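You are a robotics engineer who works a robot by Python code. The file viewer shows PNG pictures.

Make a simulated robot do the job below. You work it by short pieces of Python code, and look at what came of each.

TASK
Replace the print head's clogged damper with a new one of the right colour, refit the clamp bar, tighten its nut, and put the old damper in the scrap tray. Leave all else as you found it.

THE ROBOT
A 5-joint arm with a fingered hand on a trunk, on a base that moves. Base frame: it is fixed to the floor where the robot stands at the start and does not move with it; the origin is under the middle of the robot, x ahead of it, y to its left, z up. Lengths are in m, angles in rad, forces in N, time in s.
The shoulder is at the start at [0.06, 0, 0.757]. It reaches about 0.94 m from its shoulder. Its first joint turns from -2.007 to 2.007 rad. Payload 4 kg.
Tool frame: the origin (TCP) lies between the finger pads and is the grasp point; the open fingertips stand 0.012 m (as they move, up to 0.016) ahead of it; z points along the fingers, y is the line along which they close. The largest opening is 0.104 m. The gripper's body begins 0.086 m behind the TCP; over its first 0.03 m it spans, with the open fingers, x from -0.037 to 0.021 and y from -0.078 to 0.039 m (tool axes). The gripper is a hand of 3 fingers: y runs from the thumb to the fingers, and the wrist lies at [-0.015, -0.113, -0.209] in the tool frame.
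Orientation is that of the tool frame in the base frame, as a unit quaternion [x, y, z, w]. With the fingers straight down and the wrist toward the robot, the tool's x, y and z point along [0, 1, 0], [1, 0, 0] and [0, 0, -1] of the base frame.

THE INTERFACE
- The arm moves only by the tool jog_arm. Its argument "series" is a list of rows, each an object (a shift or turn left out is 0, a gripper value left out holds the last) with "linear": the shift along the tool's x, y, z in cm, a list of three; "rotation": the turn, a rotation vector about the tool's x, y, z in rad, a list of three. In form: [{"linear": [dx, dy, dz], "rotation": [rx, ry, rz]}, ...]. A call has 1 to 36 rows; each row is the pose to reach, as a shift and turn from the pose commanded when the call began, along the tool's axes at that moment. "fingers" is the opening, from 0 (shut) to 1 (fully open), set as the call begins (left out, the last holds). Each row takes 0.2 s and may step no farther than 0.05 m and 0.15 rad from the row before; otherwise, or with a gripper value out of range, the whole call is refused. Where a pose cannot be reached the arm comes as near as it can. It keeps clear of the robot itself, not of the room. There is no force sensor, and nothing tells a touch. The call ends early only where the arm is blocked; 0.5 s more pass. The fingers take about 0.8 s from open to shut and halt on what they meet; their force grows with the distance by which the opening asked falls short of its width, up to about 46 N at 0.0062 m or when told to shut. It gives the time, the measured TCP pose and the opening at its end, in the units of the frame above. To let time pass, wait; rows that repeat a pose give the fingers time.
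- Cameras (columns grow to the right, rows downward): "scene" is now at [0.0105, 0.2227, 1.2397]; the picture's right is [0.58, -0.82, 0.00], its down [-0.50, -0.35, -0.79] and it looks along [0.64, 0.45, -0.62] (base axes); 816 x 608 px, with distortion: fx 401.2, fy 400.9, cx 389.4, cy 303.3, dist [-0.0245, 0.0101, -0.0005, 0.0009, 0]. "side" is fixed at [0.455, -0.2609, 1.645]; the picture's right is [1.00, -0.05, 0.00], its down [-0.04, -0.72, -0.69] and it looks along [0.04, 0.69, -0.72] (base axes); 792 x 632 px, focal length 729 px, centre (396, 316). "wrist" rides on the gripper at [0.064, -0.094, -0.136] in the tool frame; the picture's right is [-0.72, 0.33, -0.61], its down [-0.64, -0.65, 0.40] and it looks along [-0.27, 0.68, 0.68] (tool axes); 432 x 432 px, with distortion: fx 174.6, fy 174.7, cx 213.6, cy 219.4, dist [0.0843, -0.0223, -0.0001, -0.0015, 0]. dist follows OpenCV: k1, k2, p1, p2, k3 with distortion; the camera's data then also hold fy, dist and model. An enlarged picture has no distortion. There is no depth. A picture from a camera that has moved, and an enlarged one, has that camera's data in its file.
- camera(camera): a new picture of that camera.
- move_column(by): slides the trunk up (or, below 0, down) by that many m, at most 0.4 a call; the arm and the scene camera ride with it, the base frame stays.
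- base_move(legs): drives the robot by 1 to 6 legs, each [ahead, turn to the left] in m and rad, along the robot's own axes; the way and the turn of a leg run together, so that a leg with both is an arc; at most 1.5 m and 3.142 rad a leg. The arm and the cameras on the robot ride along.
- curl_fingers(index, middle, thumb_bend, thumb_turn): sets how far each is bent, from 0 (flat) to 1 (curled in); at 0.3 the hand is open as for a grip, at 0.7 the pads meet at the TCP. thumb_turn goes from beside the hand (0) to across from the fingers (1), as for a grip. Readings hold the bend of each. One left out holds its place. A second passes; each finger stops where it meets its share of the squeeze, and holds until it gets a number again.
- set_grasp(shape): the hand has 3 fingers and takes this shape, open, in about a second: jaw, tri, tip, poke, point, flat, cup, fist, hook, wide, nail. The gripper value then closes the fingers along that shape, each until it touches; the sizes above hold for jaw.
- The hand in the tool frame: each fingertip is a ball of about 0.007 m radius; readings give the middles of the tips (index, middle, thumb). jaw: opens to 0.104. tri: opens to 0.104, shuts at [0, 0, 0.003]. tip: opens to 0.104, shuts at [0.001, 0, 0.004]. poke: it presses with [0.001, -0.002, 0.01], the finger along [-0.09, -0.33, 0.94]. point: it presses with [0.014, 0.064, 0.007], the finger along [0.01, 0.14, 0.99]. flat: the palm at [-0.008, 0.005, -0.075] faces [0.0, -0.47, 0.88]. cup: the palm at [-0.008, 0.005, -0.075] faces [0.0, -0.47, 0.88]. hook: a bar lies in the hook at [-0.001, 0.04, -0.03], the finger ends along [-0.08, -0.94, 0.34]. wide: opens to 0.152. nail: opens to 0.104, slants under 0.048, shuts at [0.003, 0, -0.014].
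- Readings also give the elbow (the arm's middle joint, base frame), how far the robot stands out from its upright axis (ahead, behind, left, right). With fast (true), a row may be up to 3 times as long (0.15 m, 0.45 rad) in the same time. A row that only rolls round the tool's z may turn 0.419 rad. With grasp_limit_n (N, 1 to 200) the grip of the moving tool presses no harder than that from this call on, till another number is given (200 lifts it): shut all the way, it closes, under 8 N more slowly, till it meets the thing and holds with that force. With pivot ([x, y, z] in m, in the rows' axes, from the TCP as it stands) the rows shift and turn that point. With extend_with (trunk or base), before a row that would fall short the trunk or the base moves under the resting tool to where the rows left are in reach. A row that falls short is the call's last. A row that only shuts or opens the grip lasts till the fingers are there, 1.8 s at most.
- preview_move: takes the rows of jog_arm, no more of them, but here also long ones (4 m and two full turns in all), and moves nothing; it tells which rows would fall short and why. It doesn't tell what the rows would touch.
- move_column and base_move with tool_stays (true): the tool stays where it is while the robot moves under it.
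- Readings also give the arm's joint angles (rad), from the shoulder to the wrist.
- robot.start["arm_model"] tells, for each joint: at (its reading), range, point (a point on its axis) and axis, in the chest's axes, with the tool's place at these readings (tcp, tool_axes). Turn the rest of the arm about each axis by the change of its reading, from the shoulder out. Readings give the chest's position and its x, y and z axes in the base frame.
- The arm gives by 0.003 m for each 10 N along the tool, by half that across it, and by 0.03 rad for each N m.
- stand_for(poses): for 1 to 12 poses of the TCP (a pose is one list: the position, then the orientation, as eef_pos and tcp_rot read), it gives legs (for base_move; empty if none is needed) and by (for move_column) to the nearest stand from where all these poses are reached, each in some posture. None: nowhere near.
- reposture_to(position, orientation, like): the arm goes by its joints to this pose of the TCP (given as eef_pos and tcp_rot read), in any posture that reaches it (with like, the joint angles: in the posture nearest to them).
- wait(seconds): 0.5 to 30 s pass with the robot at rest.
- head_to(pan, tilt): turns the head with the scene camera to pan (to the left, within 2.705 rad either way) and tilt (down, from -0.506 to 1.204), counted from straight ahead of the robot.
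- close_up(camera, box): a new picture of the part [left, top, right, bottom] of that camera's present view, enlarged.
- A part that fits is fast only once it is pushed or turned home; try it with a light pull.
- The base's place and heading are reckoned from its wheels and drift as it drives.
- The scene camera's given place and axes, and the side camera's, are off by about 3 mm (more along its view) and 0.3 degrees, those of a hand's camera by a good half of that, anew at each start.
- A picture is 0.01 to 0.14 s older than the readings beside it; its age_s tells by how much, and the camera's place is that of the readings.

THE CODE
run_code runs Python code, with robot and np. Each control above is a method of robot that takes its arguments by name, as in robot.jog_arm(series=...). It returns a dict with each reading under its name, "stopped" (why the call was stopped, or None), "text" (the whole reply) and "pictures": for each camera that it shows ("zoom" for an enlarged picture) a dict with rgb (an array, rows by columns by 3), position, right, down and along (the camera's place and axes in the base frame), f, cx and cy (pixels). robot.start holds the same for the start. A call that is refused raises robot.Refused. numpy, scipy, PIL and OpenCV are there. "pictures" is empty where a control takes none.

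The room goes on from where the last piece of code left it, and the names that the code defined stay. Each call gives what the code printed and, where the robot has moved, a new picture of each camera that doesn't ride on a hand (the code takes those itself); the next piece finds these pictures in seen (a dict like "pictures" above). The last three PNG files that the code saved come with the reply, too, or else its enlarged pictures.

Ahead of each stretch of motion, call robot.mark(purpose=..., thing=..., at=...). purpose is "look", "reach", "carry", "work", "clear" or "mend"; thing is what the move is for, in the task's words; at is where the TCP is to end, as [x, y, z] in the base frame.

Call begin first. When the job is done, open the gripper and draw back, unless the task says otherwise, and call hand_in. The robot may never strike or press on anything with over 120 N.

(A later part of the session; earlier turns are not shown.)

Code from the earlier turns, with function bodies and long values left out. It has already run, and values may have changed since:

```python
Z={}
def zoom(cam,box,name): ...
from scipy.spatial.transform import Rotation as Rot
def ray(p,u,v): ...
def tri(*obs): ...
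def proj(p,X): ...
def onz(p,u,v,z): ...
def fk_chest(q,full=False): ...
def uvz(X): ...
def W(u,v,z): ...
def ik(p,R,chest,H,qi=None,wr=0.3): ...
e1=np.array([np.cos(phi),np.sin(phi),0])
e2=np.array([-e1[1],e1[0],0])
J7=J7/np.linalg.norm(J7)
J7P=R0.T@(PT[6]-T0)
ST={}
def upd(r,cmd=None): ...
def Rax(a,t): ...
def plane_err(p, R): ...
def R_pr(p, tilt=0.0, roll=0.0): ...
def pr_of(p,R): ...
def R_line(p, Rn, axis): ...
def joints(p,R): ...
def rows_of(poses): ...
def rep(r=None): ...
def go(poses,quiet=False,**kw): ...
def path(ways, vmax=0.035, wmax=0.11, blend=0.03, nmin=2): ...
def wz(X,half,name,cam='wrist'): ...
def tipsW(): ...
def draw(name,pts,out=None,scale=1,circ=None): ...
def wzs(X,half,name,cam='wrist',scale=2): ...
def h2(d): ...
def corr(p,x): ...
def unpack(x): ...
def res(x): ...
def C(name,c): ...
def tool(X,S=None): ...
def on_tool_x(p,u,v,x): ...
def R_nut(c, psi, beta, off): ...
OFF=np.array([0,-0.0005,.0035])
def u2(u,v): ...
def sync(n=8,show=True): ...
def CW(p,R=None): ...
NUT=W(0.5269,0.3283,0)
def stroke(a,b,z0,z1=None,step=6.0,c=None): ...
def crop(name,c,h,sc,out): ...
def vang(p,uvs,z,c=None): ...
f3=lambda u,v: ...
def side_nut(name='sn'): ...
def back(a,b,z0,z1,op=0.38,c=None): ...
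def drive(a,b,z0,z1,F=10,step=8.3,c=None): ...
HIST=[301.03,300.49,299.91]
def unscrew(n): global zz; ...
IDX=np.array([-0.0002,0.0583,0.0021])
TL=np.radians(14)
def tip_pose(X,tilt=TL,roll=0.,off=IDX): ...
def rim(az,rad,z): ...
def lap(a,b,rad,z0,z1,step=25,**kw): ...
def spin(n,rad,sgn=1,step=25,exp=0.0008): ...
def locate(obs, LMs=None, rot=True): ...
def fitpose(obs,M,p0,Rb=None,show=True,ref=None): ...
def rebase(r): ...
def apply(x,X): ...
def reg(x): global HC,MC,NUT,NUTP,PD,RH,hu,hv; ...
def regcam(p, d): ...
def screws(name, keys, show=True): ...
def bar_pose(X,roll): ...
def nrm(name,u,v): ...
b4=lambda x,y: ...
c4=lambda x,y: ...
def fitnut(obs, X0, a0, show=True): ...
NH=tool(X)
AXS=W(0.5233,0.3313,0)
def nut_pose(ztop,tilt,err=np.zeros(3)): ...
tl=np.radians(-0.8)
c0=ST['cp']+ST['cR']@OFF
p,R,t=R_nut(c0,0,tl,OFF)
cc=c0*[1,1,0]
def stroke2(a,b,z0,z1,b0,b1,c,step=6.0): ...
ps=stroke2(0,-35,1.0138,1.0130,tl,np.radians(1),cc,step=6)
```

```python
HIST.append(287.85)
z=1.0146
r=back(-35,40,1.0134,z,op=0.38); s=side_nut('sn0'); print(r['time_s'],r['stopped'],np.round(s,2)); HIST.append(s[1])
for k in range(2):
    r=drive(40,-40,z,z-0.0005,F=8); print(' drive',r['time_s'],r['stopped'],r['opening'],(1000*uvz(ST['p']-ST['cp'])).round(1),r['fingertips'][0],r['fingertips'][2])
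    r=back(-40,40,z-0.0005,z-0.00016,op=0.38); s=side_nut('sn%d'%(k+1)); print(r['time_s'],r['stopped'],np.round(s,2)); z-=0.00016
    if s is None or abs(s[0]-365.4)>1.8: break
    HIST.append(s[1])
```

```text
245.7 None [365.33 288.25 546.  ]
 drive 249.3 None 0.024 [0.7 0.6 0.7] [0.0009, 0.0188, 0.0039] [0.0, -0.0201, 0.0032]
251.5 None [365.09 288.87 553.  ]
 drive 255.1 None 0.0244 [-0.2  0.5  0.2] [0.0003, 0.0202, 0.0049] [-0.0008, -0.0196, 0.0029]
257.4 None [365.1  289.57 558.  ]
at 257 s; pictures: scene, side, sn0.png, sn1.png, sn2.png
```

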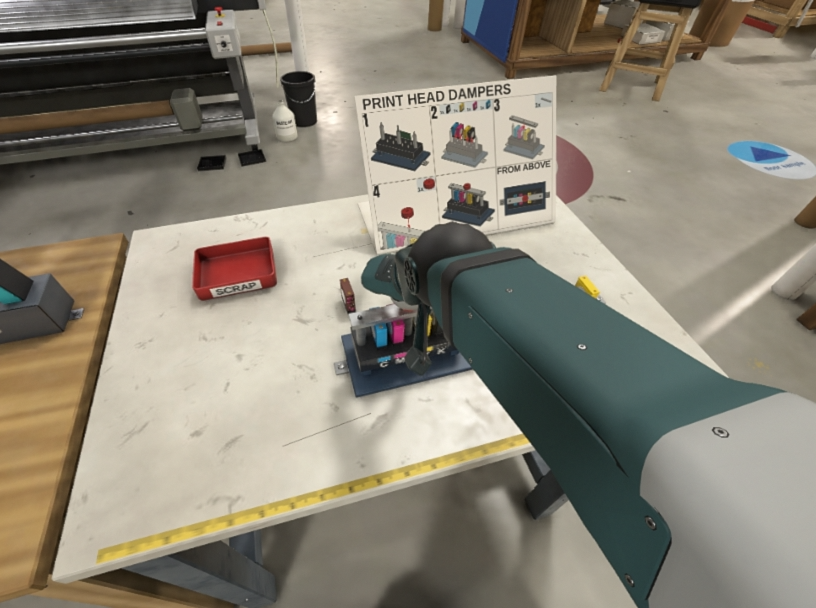

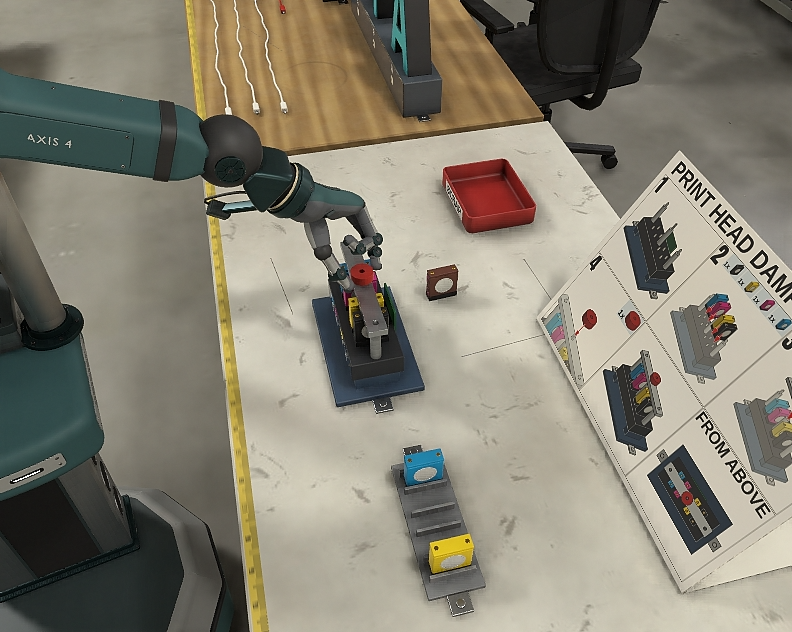

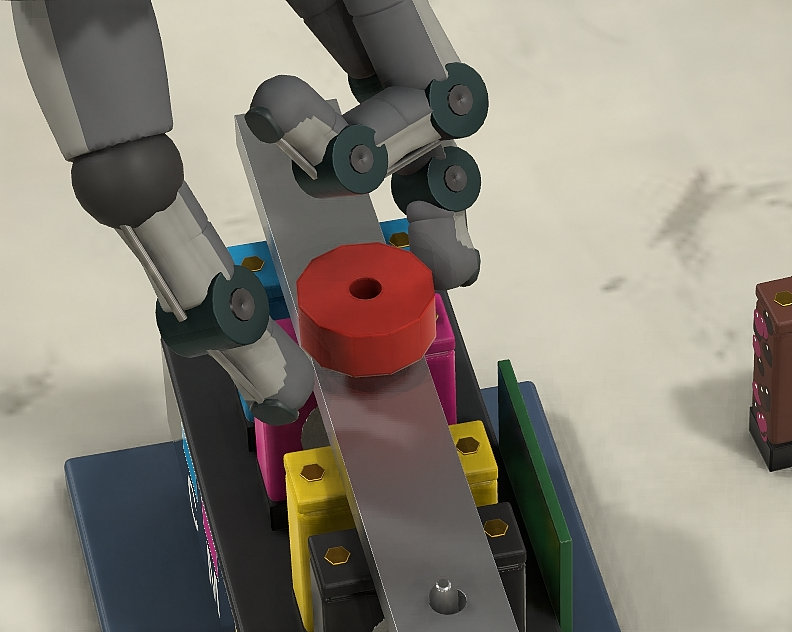

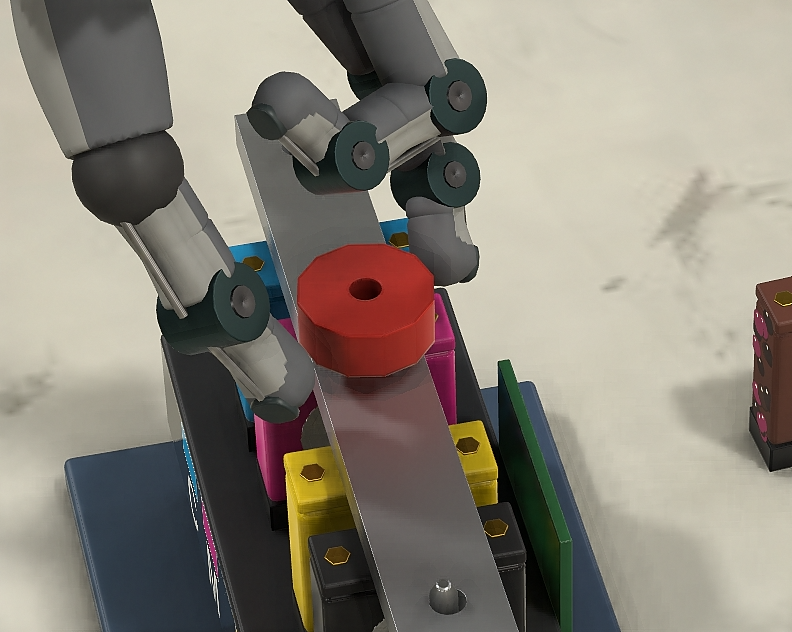

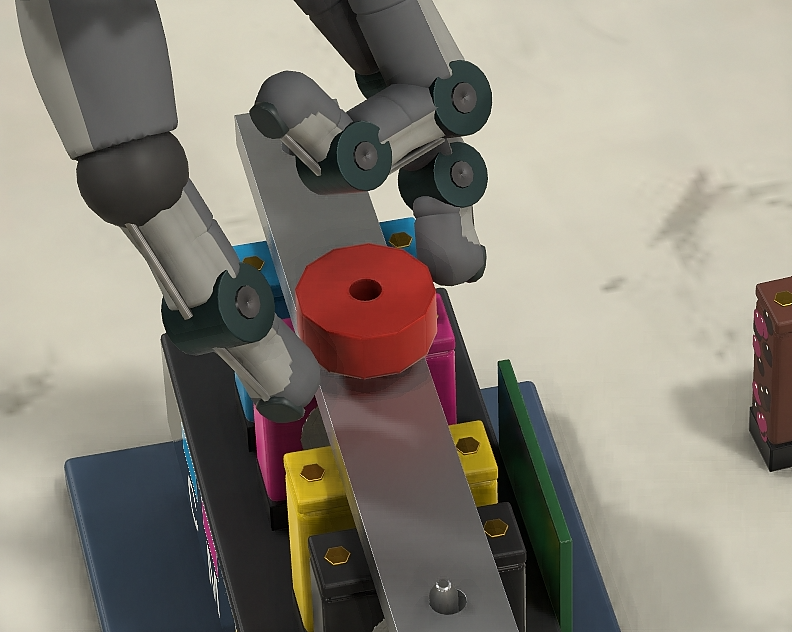

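```python
print(uvz(tipsW()[0]-NUT), np.degrees(pr_of(ST['cp'],ST['cR'])))
zc=1.0108+(301.6-HIST[-1])/3450
t0,r0=pr_of(ST['cp'],ST['cR']); X0=ST['cp']+ST['cR']@IDX; print(uvz(X0-NUT))
n=7; tr=[]
for i in range(1,n+1):
    s=i/n; s2=s*s*(3-2*s)*0.5+0.5*s
    az=40+(15-40)*s**2; rad=0.0583+(0.0215-0.0583)*s2; zz=X0[2]+(zc-X0[2])*min(1,2*s)
    tr.append(tip_pose(rim(az,rad,zz),t0+(TL-t0)*s2,r0*(1-s2)))
tr+=[tip_pose(rim(-5,0.019,zc))]+[tip_pose(rim(a,0.018,zc-0.0006*i/10)) for i,a in enumerate(np.linspace(-30,-270,11))]
TH=np.array([0.0004,-0.0596,0.0023]); prev=(ST['cp'],ST['cR'])
for p,R in tr:
    print(uvz(p+R@IDX-NUT),uvz(p+R@TH-NUT),round(np.linalg.norm(p-prev[0]),4),round(Rot.from_matrix(R@prev[1].T).magnitude(),3)); prev=(p,R)
print(robot.preview_move(series=rows_of(tr))['text'][:200])
```

```text
[0.0224 0.0159 1.011 ] [ -6.5845 -48.3053]
[0.0459 0.0367 1.0115]
[0.0422 0.0348 1.0123] [-0.0549 -0.0318  1.0197] 0.0058 0.093
[0.0389 0.0304 1.0131] [-0.0638 -0.0268  1.021 ] 0.006 0.136
[0.0352 0.025  1.0139] [-0.0733 -0.02    1.0239] 0.0067 0.161
[0.0311 0.0193 1.0143] [-0.0817 -0.0118  1.0283] 0.0065 0.17
[0.027  0.0139 1.0143] [-0.088  -0.0034  1.0334] 0.0058 0.161
[0.0234 0.0093 1.0143] [-0.0919  0.0039  1.0386] 0.0046 0.136
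[0.0208 0.0056 1.0143] [-0.0936  0.0086  1.0426] 0.0029 0.095
[ 0.0189 -0.0017  1.0143] [-0.0954  0.0028  1.0426] 0.0068 0.012
[ 0.0156 -0.009   1.0143] [-0.0987 -0.0031  1.0426] 0.0074 0.012
[ 0.0106 -0.0146  1.0142] [-0.1037 -0.0076  1.0426] 0.0071 0.01
[ 0.0037 -0.0176  1.0142] [-0.1104 -0.01    1.0425] 0.0073 0.006
[-0.0037 -0.0176  1.0141] [-0.1179 -0.0099  1.0424] 0.0075 0.001
[-0.0106 -0.0146  1.014 ] [-0.1248 -0.0073  1.0424] 0.0074 0.005
[-0.0156 -0.009   1.014 ] [-0.1299 -0.0028  1.0423] 0.0071 0.009
[-0.0179 -0.0019  1.0139] [-0.1323  0.0029  1.0423] 0.0068 0.012
[-0.0171  0.0056  1.0139] [-0.1315  0.0088  1.0422] 0.0067 0.013
[-0.0134  0.012   1.0138] [-0.1278  0.014   1.0421] 0.0069 0.012
[-0.0073  0.0164  1.0137] [-0.1218  0.0175  1.0421] 0.0072 0.008
[-0.      0.018   1.0137] [-0.1144  0.0187  1.042 ] 0.0075 0.003
every row is in reach
fingertips at the last pose, as now bent (base frame): [[0.418, 0.436, 1.02], [0.402, 0.424, 1.077], [0.365, 0.426, 1.034]]
at 257 s; pictures: scene, side
```

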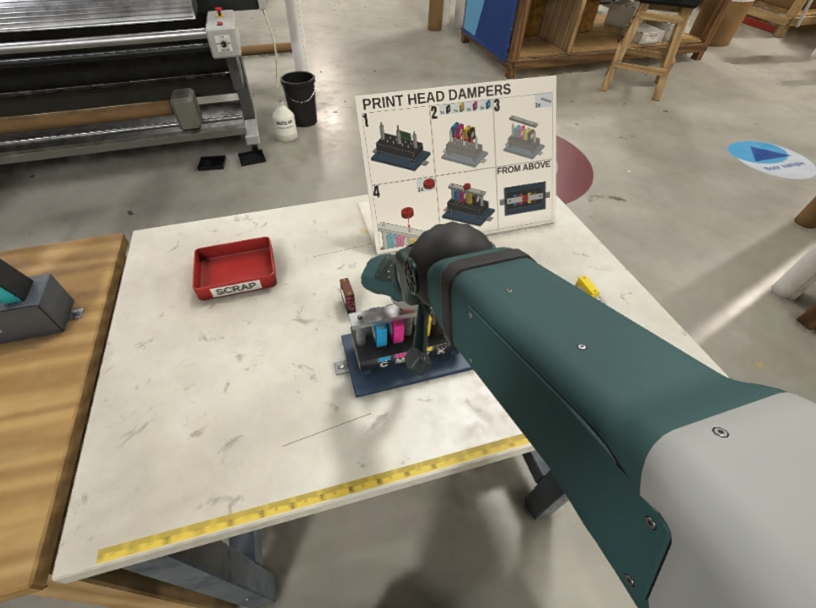

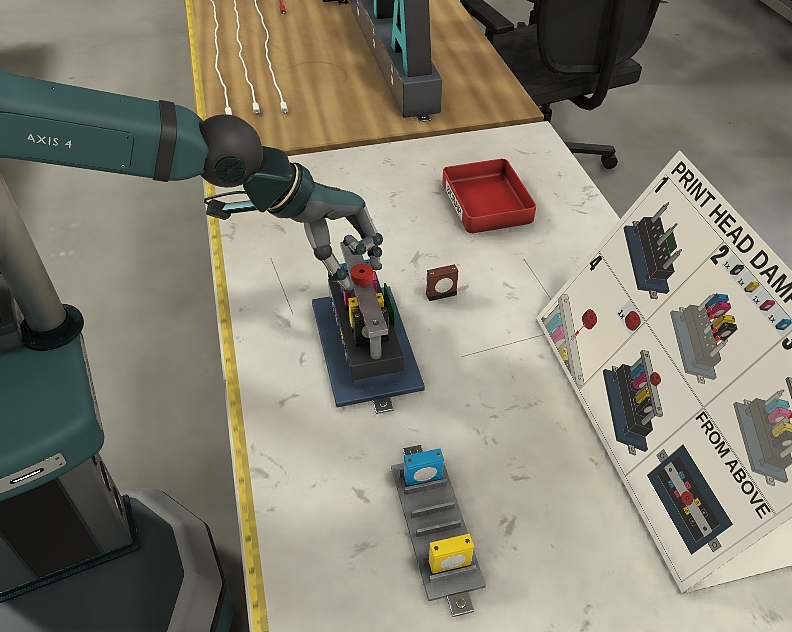

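```python
n=9; tr=[]
for i in range(1,n+1):
    s=i/n; s2=s*s*(3-2*s)*0.5+0.5*s
    az=40+(15-40)*s**2; rad=0.0583+(0.0215-0.0583)*s2; zz=X0[2]+(zc-X0[2])*min(1,2*s)
    tr.append(tip_pose(rim(az,rad,zz),t0+(TL-t0)*s2,r0*(1-s2)))
tr+=[tip_pose(rim(-5,0.019,zc))]+[tip_pose(rim(a,0.018,zc-0.0006*i/10)) for i,a in enumerate(np.linspace(-30,-270,11))]
robot.mark(purpose='work',thing='nut',at=tr[-1][0].tolist())
r=go(tr,fingers=1.0,grasp_limit_n=200)
s=side_nut('sn2'); print(s,uvz(tipsW()[0]-NUT)); 
if s and abs(s[0]-365.3)<1.5 and 0.6<s[1]-HIST[-1]<3.5:
    HIST.append(s[1]); spin(2,0.018,sgn=-1,exp=0.0007)
```

```text
t 262.2 stop None uvz [0.4665 0.3511 1.0311] err mm [-0.2  1.8  1.3] rot err [-0.02  0.12  0.2 ] open 0.0967 bend [0.29, 0.93, 0.3, 0.97] 
   tips [[0.0015, 0.062, 0.0008], [-0.0091, -0.0039, -0.0475], [-0.0003, -0.0589, 0.0023]] q [-1.388, 0.23, 0.0, 1.546, 0.0, 0.963, 0.0] chz 0.9755
(np.float64(365.161231884058), np.float64(290.1105072463768), np.int32(552)) [0.0037 0.0216 1.0152]
at 263 s; pictures: scene, side, sn2.png
```

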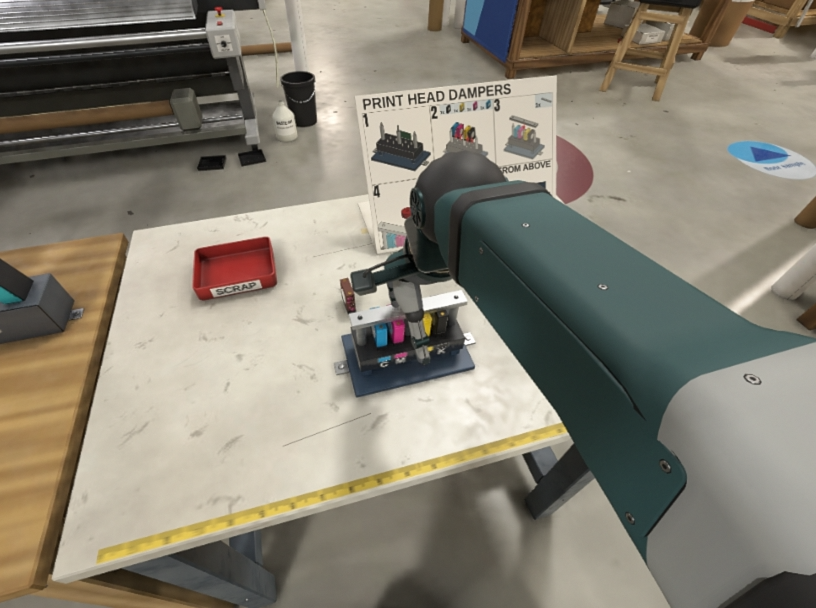

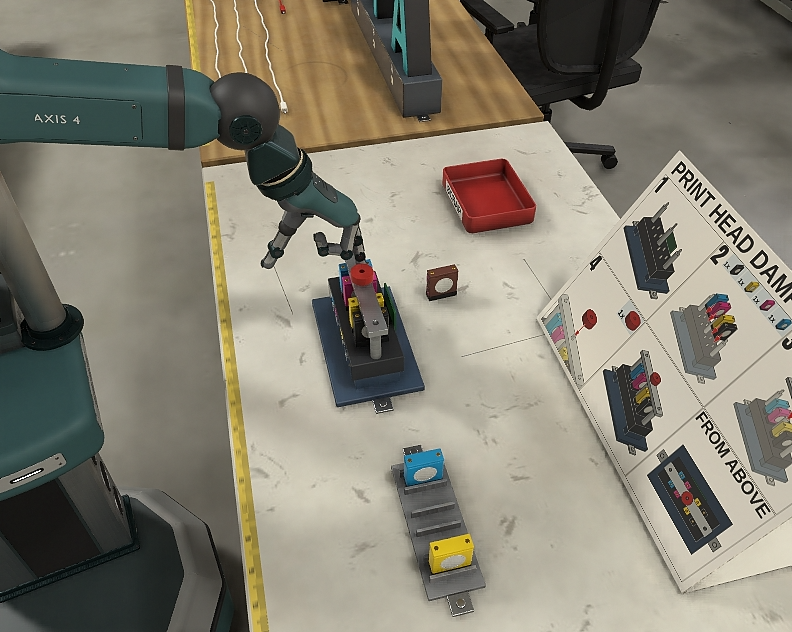

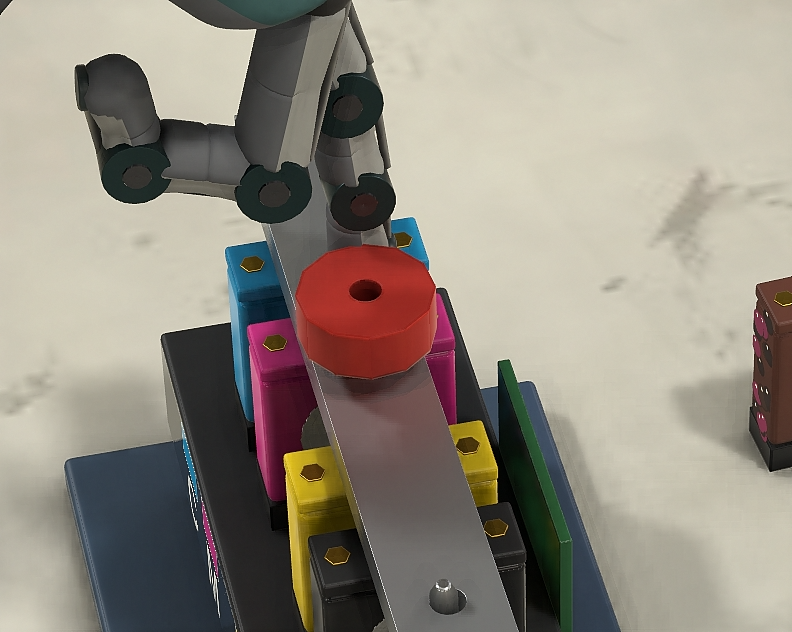

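```python
HIST.append(s[1]); spin(1,0.0175,sgn=-1,exp=0.0006); rep()
wzs(NUT+[0,0,1.016],45,'w61')
```

```text
269.1 None [0.0015, 0.062, 0.0008] [0.0055 0.02   1.0138] 0.0208 [ 1.6  0.7 -0.2] [365.23 292.1  548.  ]
   d px -1.99 rise mm 2.75
t 269.1 stop None uvz [0.4683 0.3497 1.0295] err mm [ 1.6  0.7 -0.2] rot err [-0.06 -0.04  0.1 ] open 0.104 bend [0.28, 0.93, 0.3, 0.97] 
   tips [[0.0015, 0.062, 0.0008], [-0.0091, -0.0039, -0.0475], [-0.0003, -0.0589, 0.0023]] q [-1.386, 0.232, 0.0, 1.546, 0.0, 0.96, -0.002] chz 0.9755
at 271 s; pictures: scene, side, sn0.png, w61.png
```

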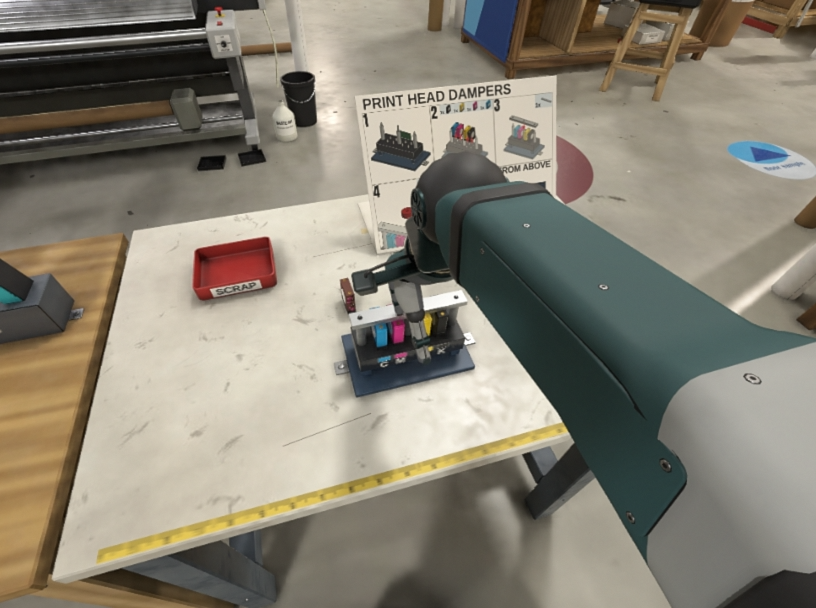

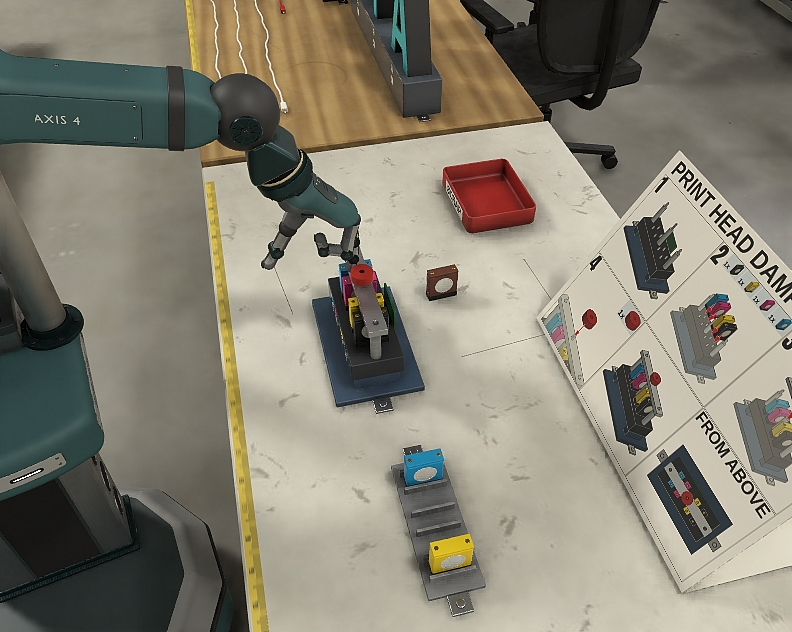

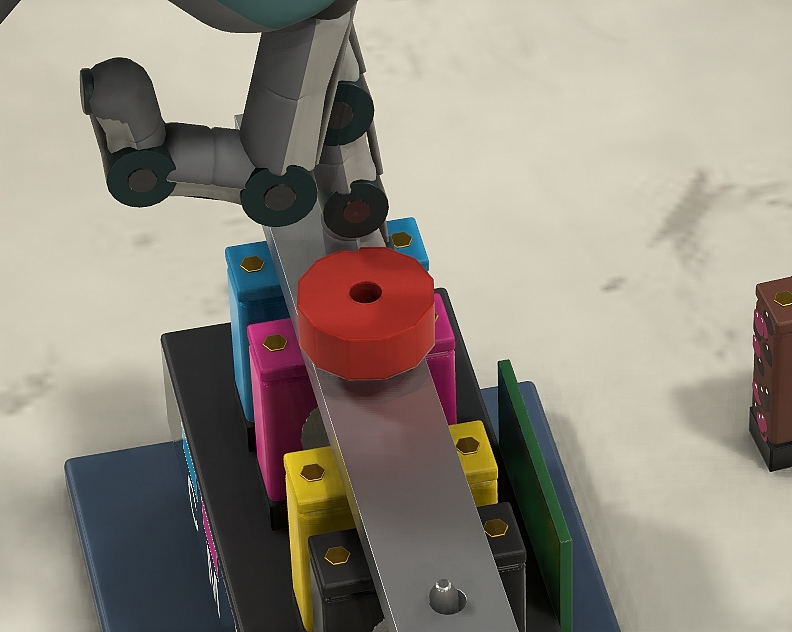

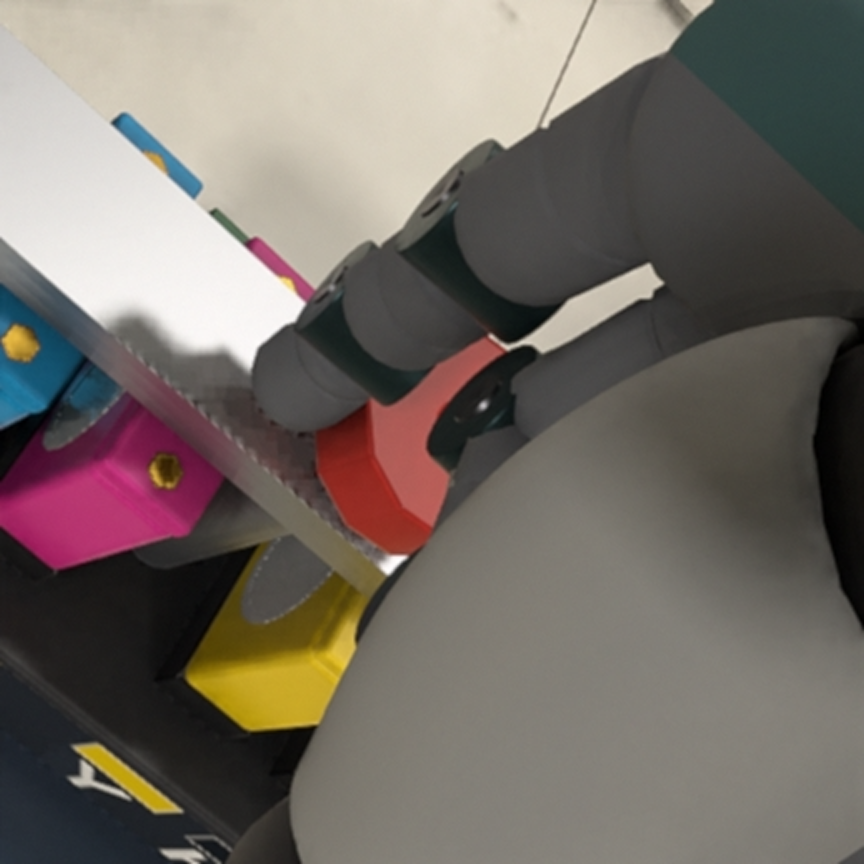

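```python
for k in range(4):
    n0=len(HIST); spin(1,0.0175,sgn=-1,exp=0.0006)
    if len(HIST)==n0 or HIST[-1]>299.9 or HIST[-1]-HIST[-2]<0.8: break
rep()
```

```text
276.2 None [0.0028, 0.0644, 0.0005] [0.0066 0.0207 1.0129] 0.0218 [ 0.2  0.1 -0.3] [365.4  294.91 551.  ]
   d px -2.81 rise mm 1.94
279.7 None [0.0026, 0.0603, 0.0029] [0.0028 0.0186 1.0093] 0.0188 [ 1.1 -1.6 -1.3] [365.52 297.06 543.  ]
   d px -2.15 rise mm 1.31
283.2 None [0.0015, 0.0616, 0.0017] [0.0035 0.0192 1.0098] 0.0195 [ 0.2  0.1 -1.1] [365.51 298.6  555.  ]
   d px -1.53 rise mm 0.87
287.1 None [0.0022, 0.0654, 0.0004] [0.0072 0.0189 1.012 ] 0.0202 [-0.1 -1.1  1.1] [365.52 301.1  549.  ]
   d px -2.51 rise mm 0.14
t 287.1 stop None uvz [0.4666 0.3478 1.0283] err mm [-0.1 -1.1  1.1] rot err [-0.13  0.05  0.12] open 0.1041 bend [0.26, 0.93, 0.33, 0.97] 
   tips [[0.0022, 0.0654, 0.0004], [-0.0091, -0.0039, -0.0475], [-0.0003, -0.0589, 0.0023]] q [-1.384, 0.23, 0.0, 1.555, 0.0, 0.953, -0.002] chz 0.9755
at 287 s; pictures: scene, side, sn0.png
```

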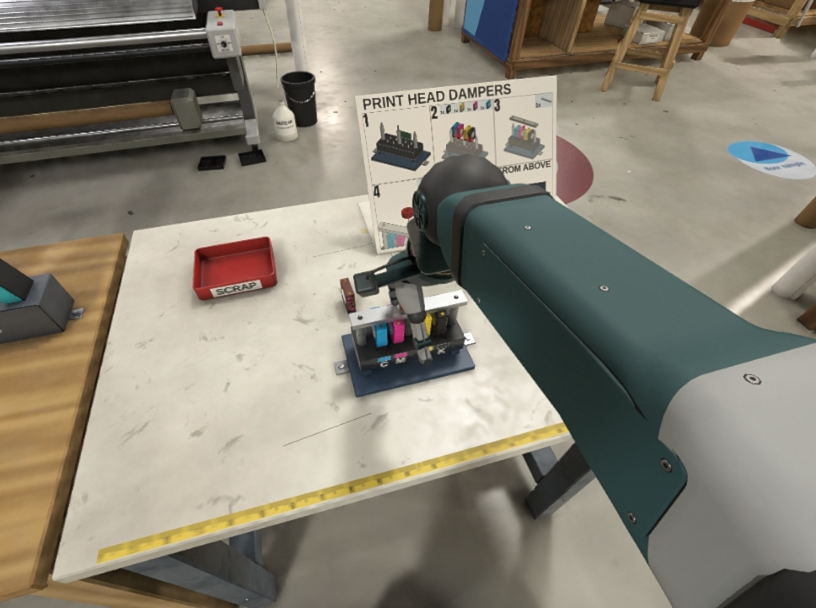

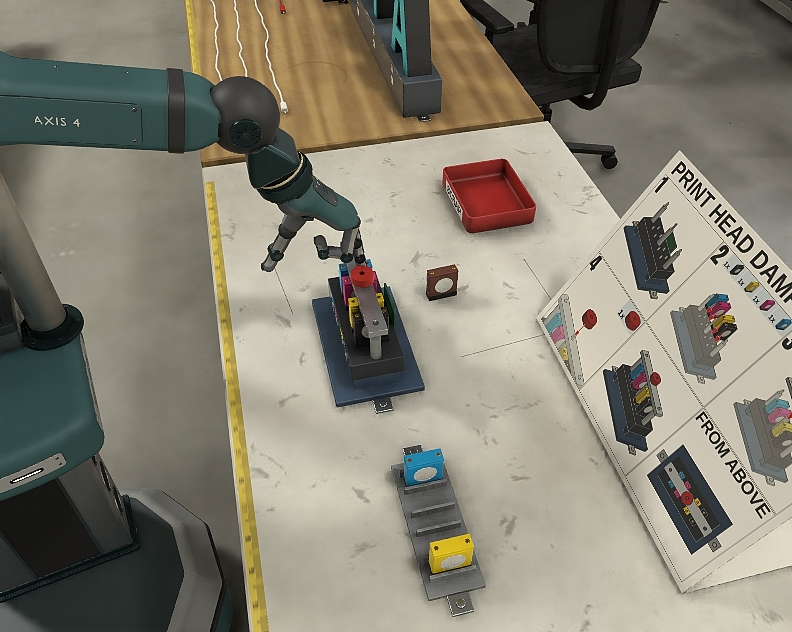

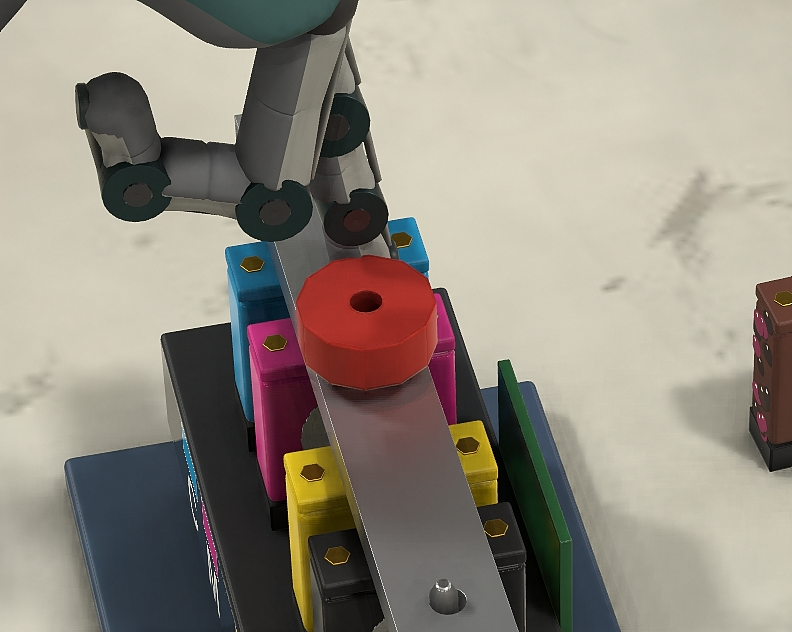

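```python
from scipy.ndimage import map_coordinates, gaussian_filter
from scipy.optimize import minimize
def nut_angle(pic,cam,ztop=1.0186,rad=0.0147,sr=6,show=True):
    im=pic['rgb'].astype(float); red=(im[...,0]-0.5*(im[...,1]+im[...,2]))/(im.sum(2)/3+12)
    red=gaussian_filter(np.clip(red,0,0.9),0.8)
    s=np.linspace(0.08,0.92,9)
    def pr(X):
        d=X-cam['position']; z=d@cam['along']; return np.c_[cam['cx']+cam['f']*(d@cam['right'])/z,cam['cy']+cam['f']*(d@cam['down'])/z]
    def score(a,dx,dy,sc=1):
        k=np.radians(a+30*np.arange(13)); P=pr(AXS+[0,0,ztop]+rad*sc*(np.outer(np.cos(k),e1)+np.outer(np.sin(k),e2)))+[dx,dy]
        A,Bq=P[:-1],P[1:]; t=Bq-A; n=np.c_[t[:,1],-t[:,0]]/np.linalg.norm(t,axis=1)[:,None]
        n*=np.sign(((A+Bq)/2-P[:-1].mean(0))[0]@n[0])
        Q=A[:,None]+s[None,:,None]*t[:,None]
        g=lambda o:map_coordinates(red,[(Q+o*n[:,None])[...,1].ravel(),(Q+o*n[:,None])[...,0].ravel()],order=1)
        return np.clip(g(-0.7)-g(0.7),0,None).__pow__(2).sum()
    best=[]
    for a in range(0,30,3):
        b=max((score(a,dx,dy),dx,dy) for dx in range(-sr,sr+1,1) for dy in range(-sr,sr+1,1))
        o=minimize(lambda x:-score(x[0],x[1],x[2],1+x[3]/100),[a,b[1],b[2],0],method='Nelder-Mead',options=dict(initial_simplex=np.array([a,b[1],b[2],0])+np.r_[np.zeros((1,4)),np.diag([2,.7,.7,1])],xatol=0.05,fatol=1e-4))
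        best.append((-o.fun,o.x[0]%30,*o.x[1:]))
    b=max(best)
    if show: print('angle',np.round(b[1],1),'score',round(b[0],2),'shift',np.round(b[2:],1))
    return b[1]
print('now'); nut_angle(Z['sn0'],C('sn0','side'))
print('s57 (9.2 expected)'); 
print('s59'); nut_angle(Z['s59'],C('s59','side'),1.0224)
print('first pictures')
for k in ('sd_ref1','s1'): nut_angle(Z[k],C(k,'side'),1.0185)
```

```text
now
angle 16.3 score 8.93 shift [-0.6  0.2  1.5]
s57 (9.2 expected)
s59
angle 8.7 score 9.86 shift [-0.4  0.7  1.6]
first pictures
angle 29.7 score 10.48 shift [-0.5  0.3  1.4]
angle 0.2 score 10.09 shift [-0.6  0.1  1.4]
at 287 s; pictures: none, as the robot has not moved
```

```python
zt=1.0120; B2=np.radians(2.5); cc=W(0.5230,0.3313,0)
pE,RE,_=R_nut(cc+[0,0,zt],np.radians(40),B2,OFF); tE,rE=pr_of(pE,RE); XE=pE+RE@IDX; dE=uvz(XE-NUT); azE=np.degrees(np.arctan2(dE[1],dE[0])); radE=np.hypot(*dE[:2])
Xs=ST['cp']+ST['cR']@IDX; print(dE,azE,uvz(Xs-NUT))
n=9; tr=[]
for i in range(1,n+1):
    s=i/n; s2=s*s*(3-2*s)*0.5+0.5*s
    az=90+(azE-90)*s2; rad=0.0175+(radE-0.0175)*(1-(1-s)**1.5); zz=Xs[2]+(XE[2]-Xs[2])*s2+0.002*np.sin(np.pi*s)
    tr.append(tip_pose(rim(az,rad,zz),TL+(tE-TL)*s2,rE*s2))
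tr[-1]=(pE,RE); prev=(ST['cp'],ST['cR'])
for p,R in tr:
    print(uvz(p+R@IDX-NUT),uvz(p+R@TH-NUT),round(np.linalg.norm(p-prev[0]),4),round(Rot.from_matrix(R@prev[1].T).magnitude(),3)); prev=(p,R)
robot.mark(purpose='work',thing='nut',at=pE.tolist())
r=go(tr,fingers=1.0)
print([uvz(t-NUT) for t in tipsW()])
s=side_nut('sn0'); print(s); nut_angle(Z['sn0'],C('sn0','side'))
```

```text
[0.0461 0.037  1.0107] 38.70384391183348 [-0.      0.0175  1.0111]
[0.0016 0.0242 1.0117] [-0.1135  0.0181  1.0368] 0.0037 0.077
[0.0047 0.0302 1.0123] [-0.1103  0.015   1.0332] 0.0038 0.102
[0.0096 0.0352 1.0127] [-0.1044  0.0096  1.0289] 0.0056 0.119
[0.0158 0.0388 1.0129] [-0.0958  0.0026  1.0248] 0.0076 0.129
[0.0228 0.0408 1.0128] [-0.0852 -0.0057  1.0212] 0.0093 0.131
[0.0301 0.0413 1.0126] [-0.0737 -0.0143  1.0185] 0.0101 0.125
[0.0369 0.0405 1.0121] [-0.0626 -0.0227  1.0168] 0.0099 0.113
[0.0425 0.0388 1.0114] [-0.0532 -0.0299  1.0159] 0.0086 0.093
[0.0461 0.037  1.0107] [-0.0468 -0.0355  1.0154] 0.0061 0.066
t 289.8 stop None uvz [0.5227 0.3323 1.0153] err mm [ 0.3 -0.9  0.4] rot err [-0.07  0.3  -0.15] open 0.0985 bend [0.31, 0.93, 0.3, 0.97] 
   tips [[-0.0002, 0.0585, 0.0015], [-0.0091, -0.0039, -0.0475], [-0.0003, -0.0589, 0.0023]] q [-1.41, 0.18, 0.0, 1.772, 0.0, 0.4, -0.845] chz 0.9755
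[array([0.0465, 0.0363, 1.0113]), array([-0.0123,  0.0139,  1.0605]), array([-0.0456, -0.0363,  1.0164])]
(np.float64(365.6025641025641), np.float64(301.15201465201466), np.int32(546))
angle 16.0 score 9.62 shift [-0.4  0.5  1.8]
at 290 s; pictures: scene, side, sn0.png
```

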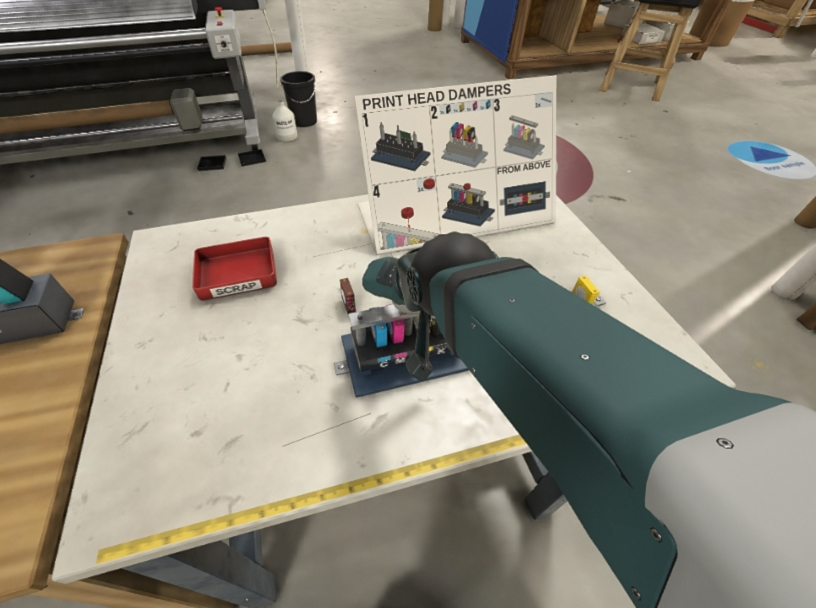

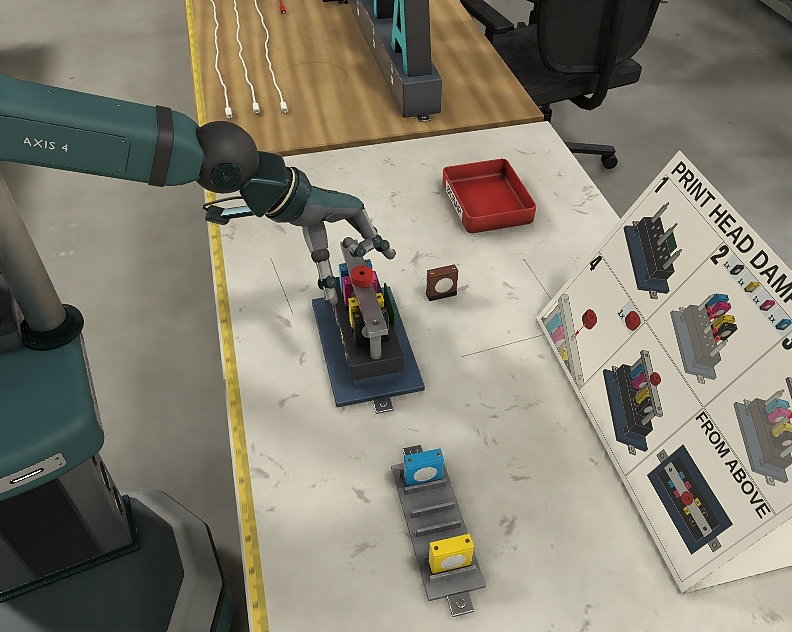

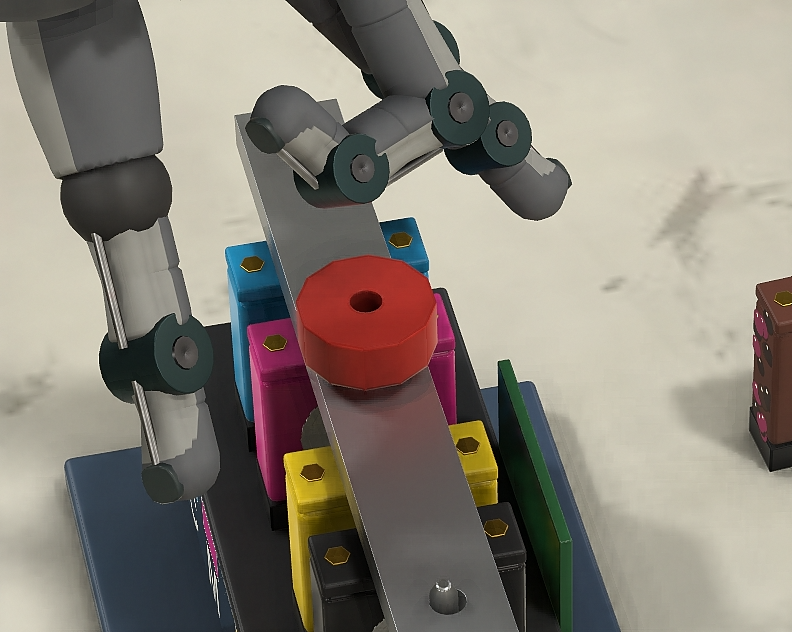

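```python
def look_nut(psi,tag):
    out=[]
    if psi>-8:
        s=side_nut('sn'+tag); print('   side',np.round(s,2) if s else None,end=' '); out.append(nut_angle(Z['sn'+tag],C('sn'+tag,'side')))
    if psi<20:
        wzs(AXS+[0,0,1.0186],45,'wn'+tag); print('   wrist',end=' '); out.append(nut_angle(Z['wn'+tag],CW(Z['wn'+tag]),sr=9))
    return out
def st_info(r): print(r['time_s'],r['stopped'],r['opening'],(1000*uvz(ST['p']-ST['cp'])).round(1),np.degrees(uvz(Rot.from_matrix(ST['R']@ST['cR'].T).as_rotvec())).round(2),r['fingertips'][0],r['fingertips'][2])
r=go([(pE,RE)]+stroke2(40,14,zt,zt,B2,B2,cc,step=7.5),quiet=True,fingers=0.0,grasp_limit_n=22); st_info(r); look_nut(14,'a')
r=go(stroke2(14,-13,zt,zt-0.0001,B2,B2,cc,step=7.5),quiet=True); st_info(r); look_nut(-13,'b')
```

```text
294.3 None 0.0241 [ 1.9 -2.  -0.6] [ 0.09 -0.1  -0.1 ] [0.0062, 0.0169, 0.0034] [-0.0024, -0.0199, 0.0026]
   side [365.84 301.26 531.  ] angle 7.7 score 8.89 shift [0.  0.8 2.1]
   wrist angle 6.4 score 5.49 shift [-2.2  4.4  0.8]
295.7 None 0.0241 [-0.9 -1.8 -1.5] [-0.2   0.1   0.26] [0.0052, 0.0188, 0.0037] [0.0029, -0.0204, 0.003]
   wrist angle 4.7 score 5.72 shift [ 2.7 -2.5 -1.6]
at 296 s; pictures: scene, side, sna.png, wna.png, wnb.png
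```

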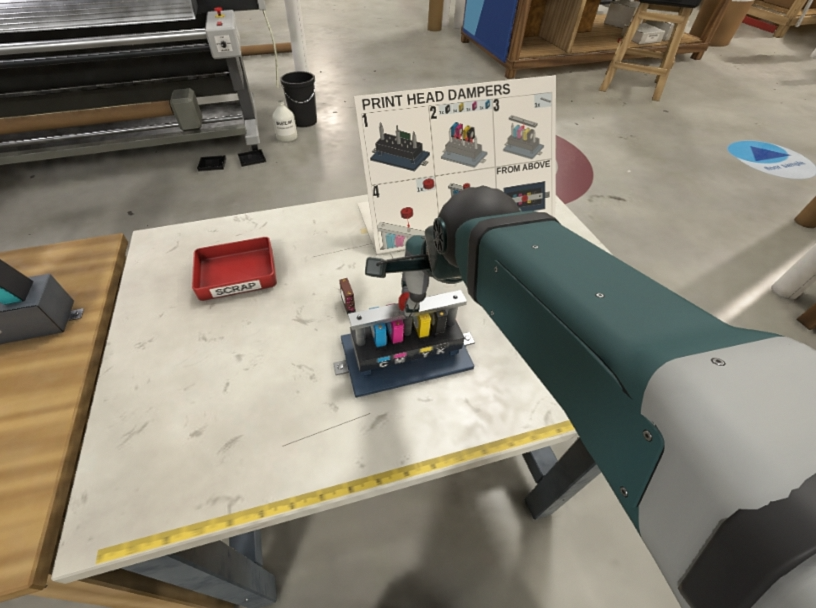

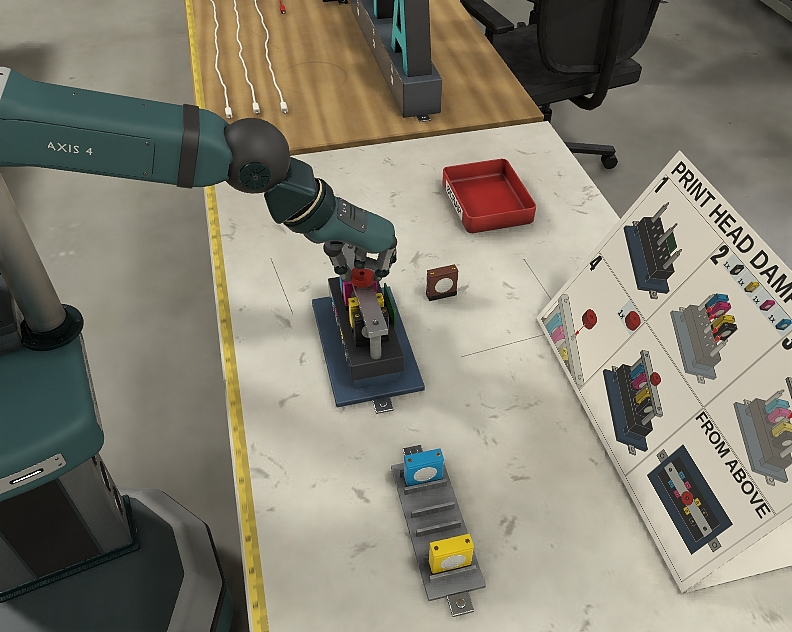

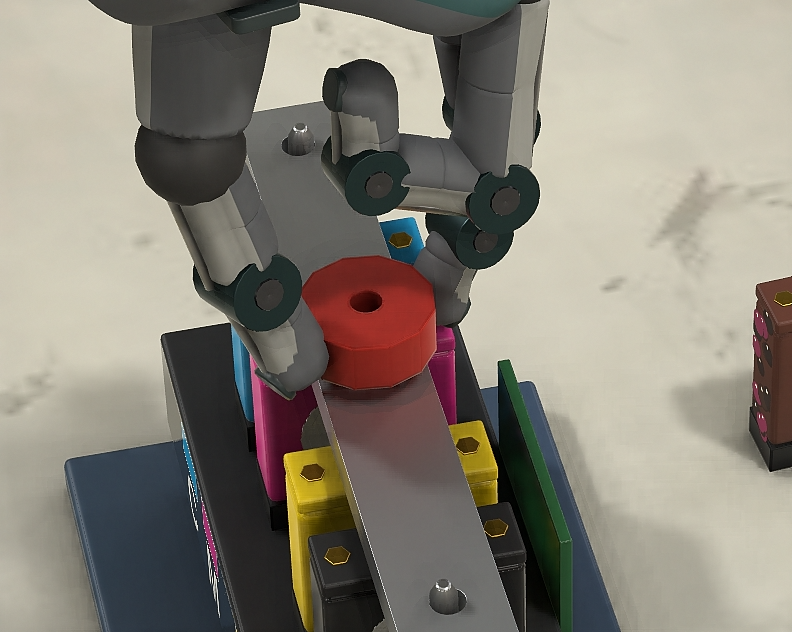

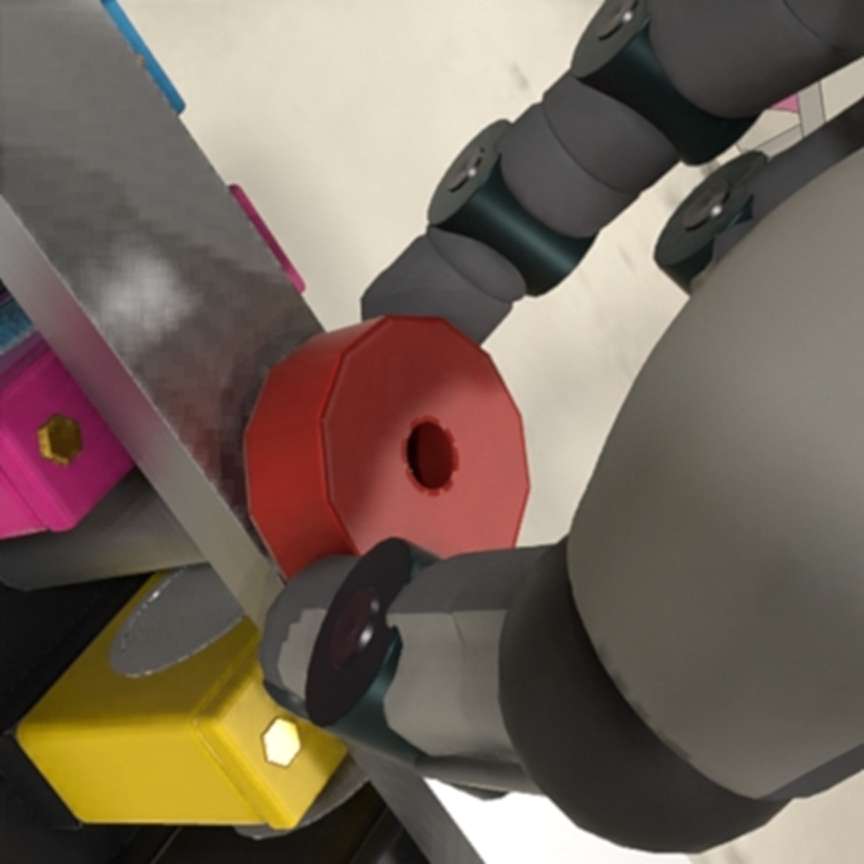

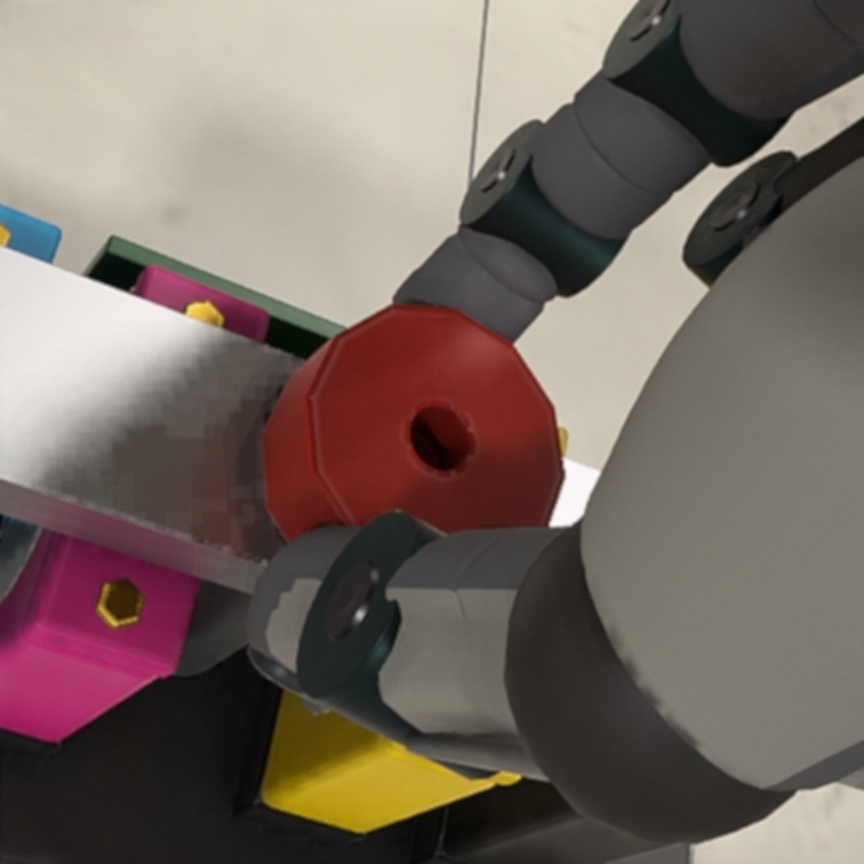

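```python
print([np.round(side_nut('snb'),2) for i in range(3)]); nut_angle(Z['snb'],C('snb','side'))
wz(NUT+[0,0,1.015],68,'c62','scene'); nut_angle(Z['c62'],C('c62','scB'))
```

```text
[array([365.55, 301.67, 552.  ]), array([365.52, 301.7 , 552.  ]), array([365.52, 301.71, 550.  ])]
angle 4.2 score 3.07 shift [-0.3  1.6  2.4]
angle 3.7 score 4.47 shift [0.8 0.2 4.7]
at 296 s; pictures: snb.png, c62.png
```

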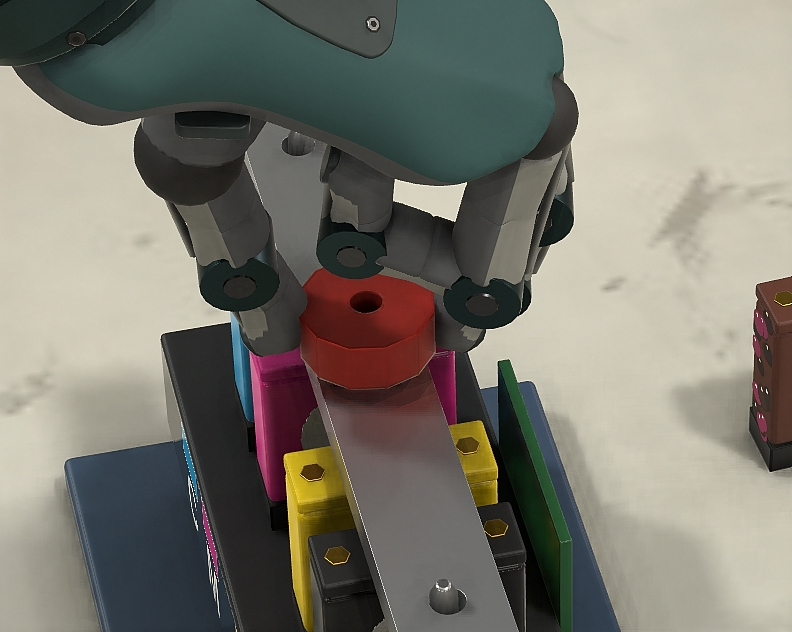

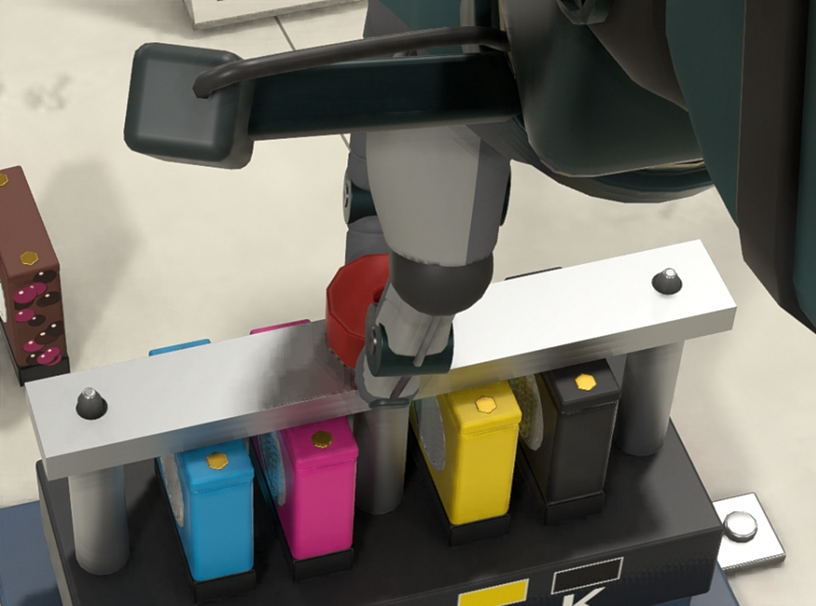

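```python
r=go(stroke2(-13,-38,zt-0.0001,zt-0.0001,B2,B2,cc,step=6.5),quiet=True); st_info(r); look_nut(-38,'c')
wz(NUT+[0,0,1.015],68,'c63','scene'); nut_angle(Z['c63'],C('c63','scB'))
```

```text
297.3 None 0.0222 [ 0.4  0.8 -2. ] [-0.18  0.13 -0.02] [0.0003, 0.0168, 0.0031] [0.0048, -0.0202, 0.0026]
   wrist angle 29.9 score 7.7 shift [-0.1  1.8  0.9]
angle 0.0 score 5.94 shift [-0.5  0.6  2.7]
at 297 s; pictures: scene, side, wnc.png, c63.png
```

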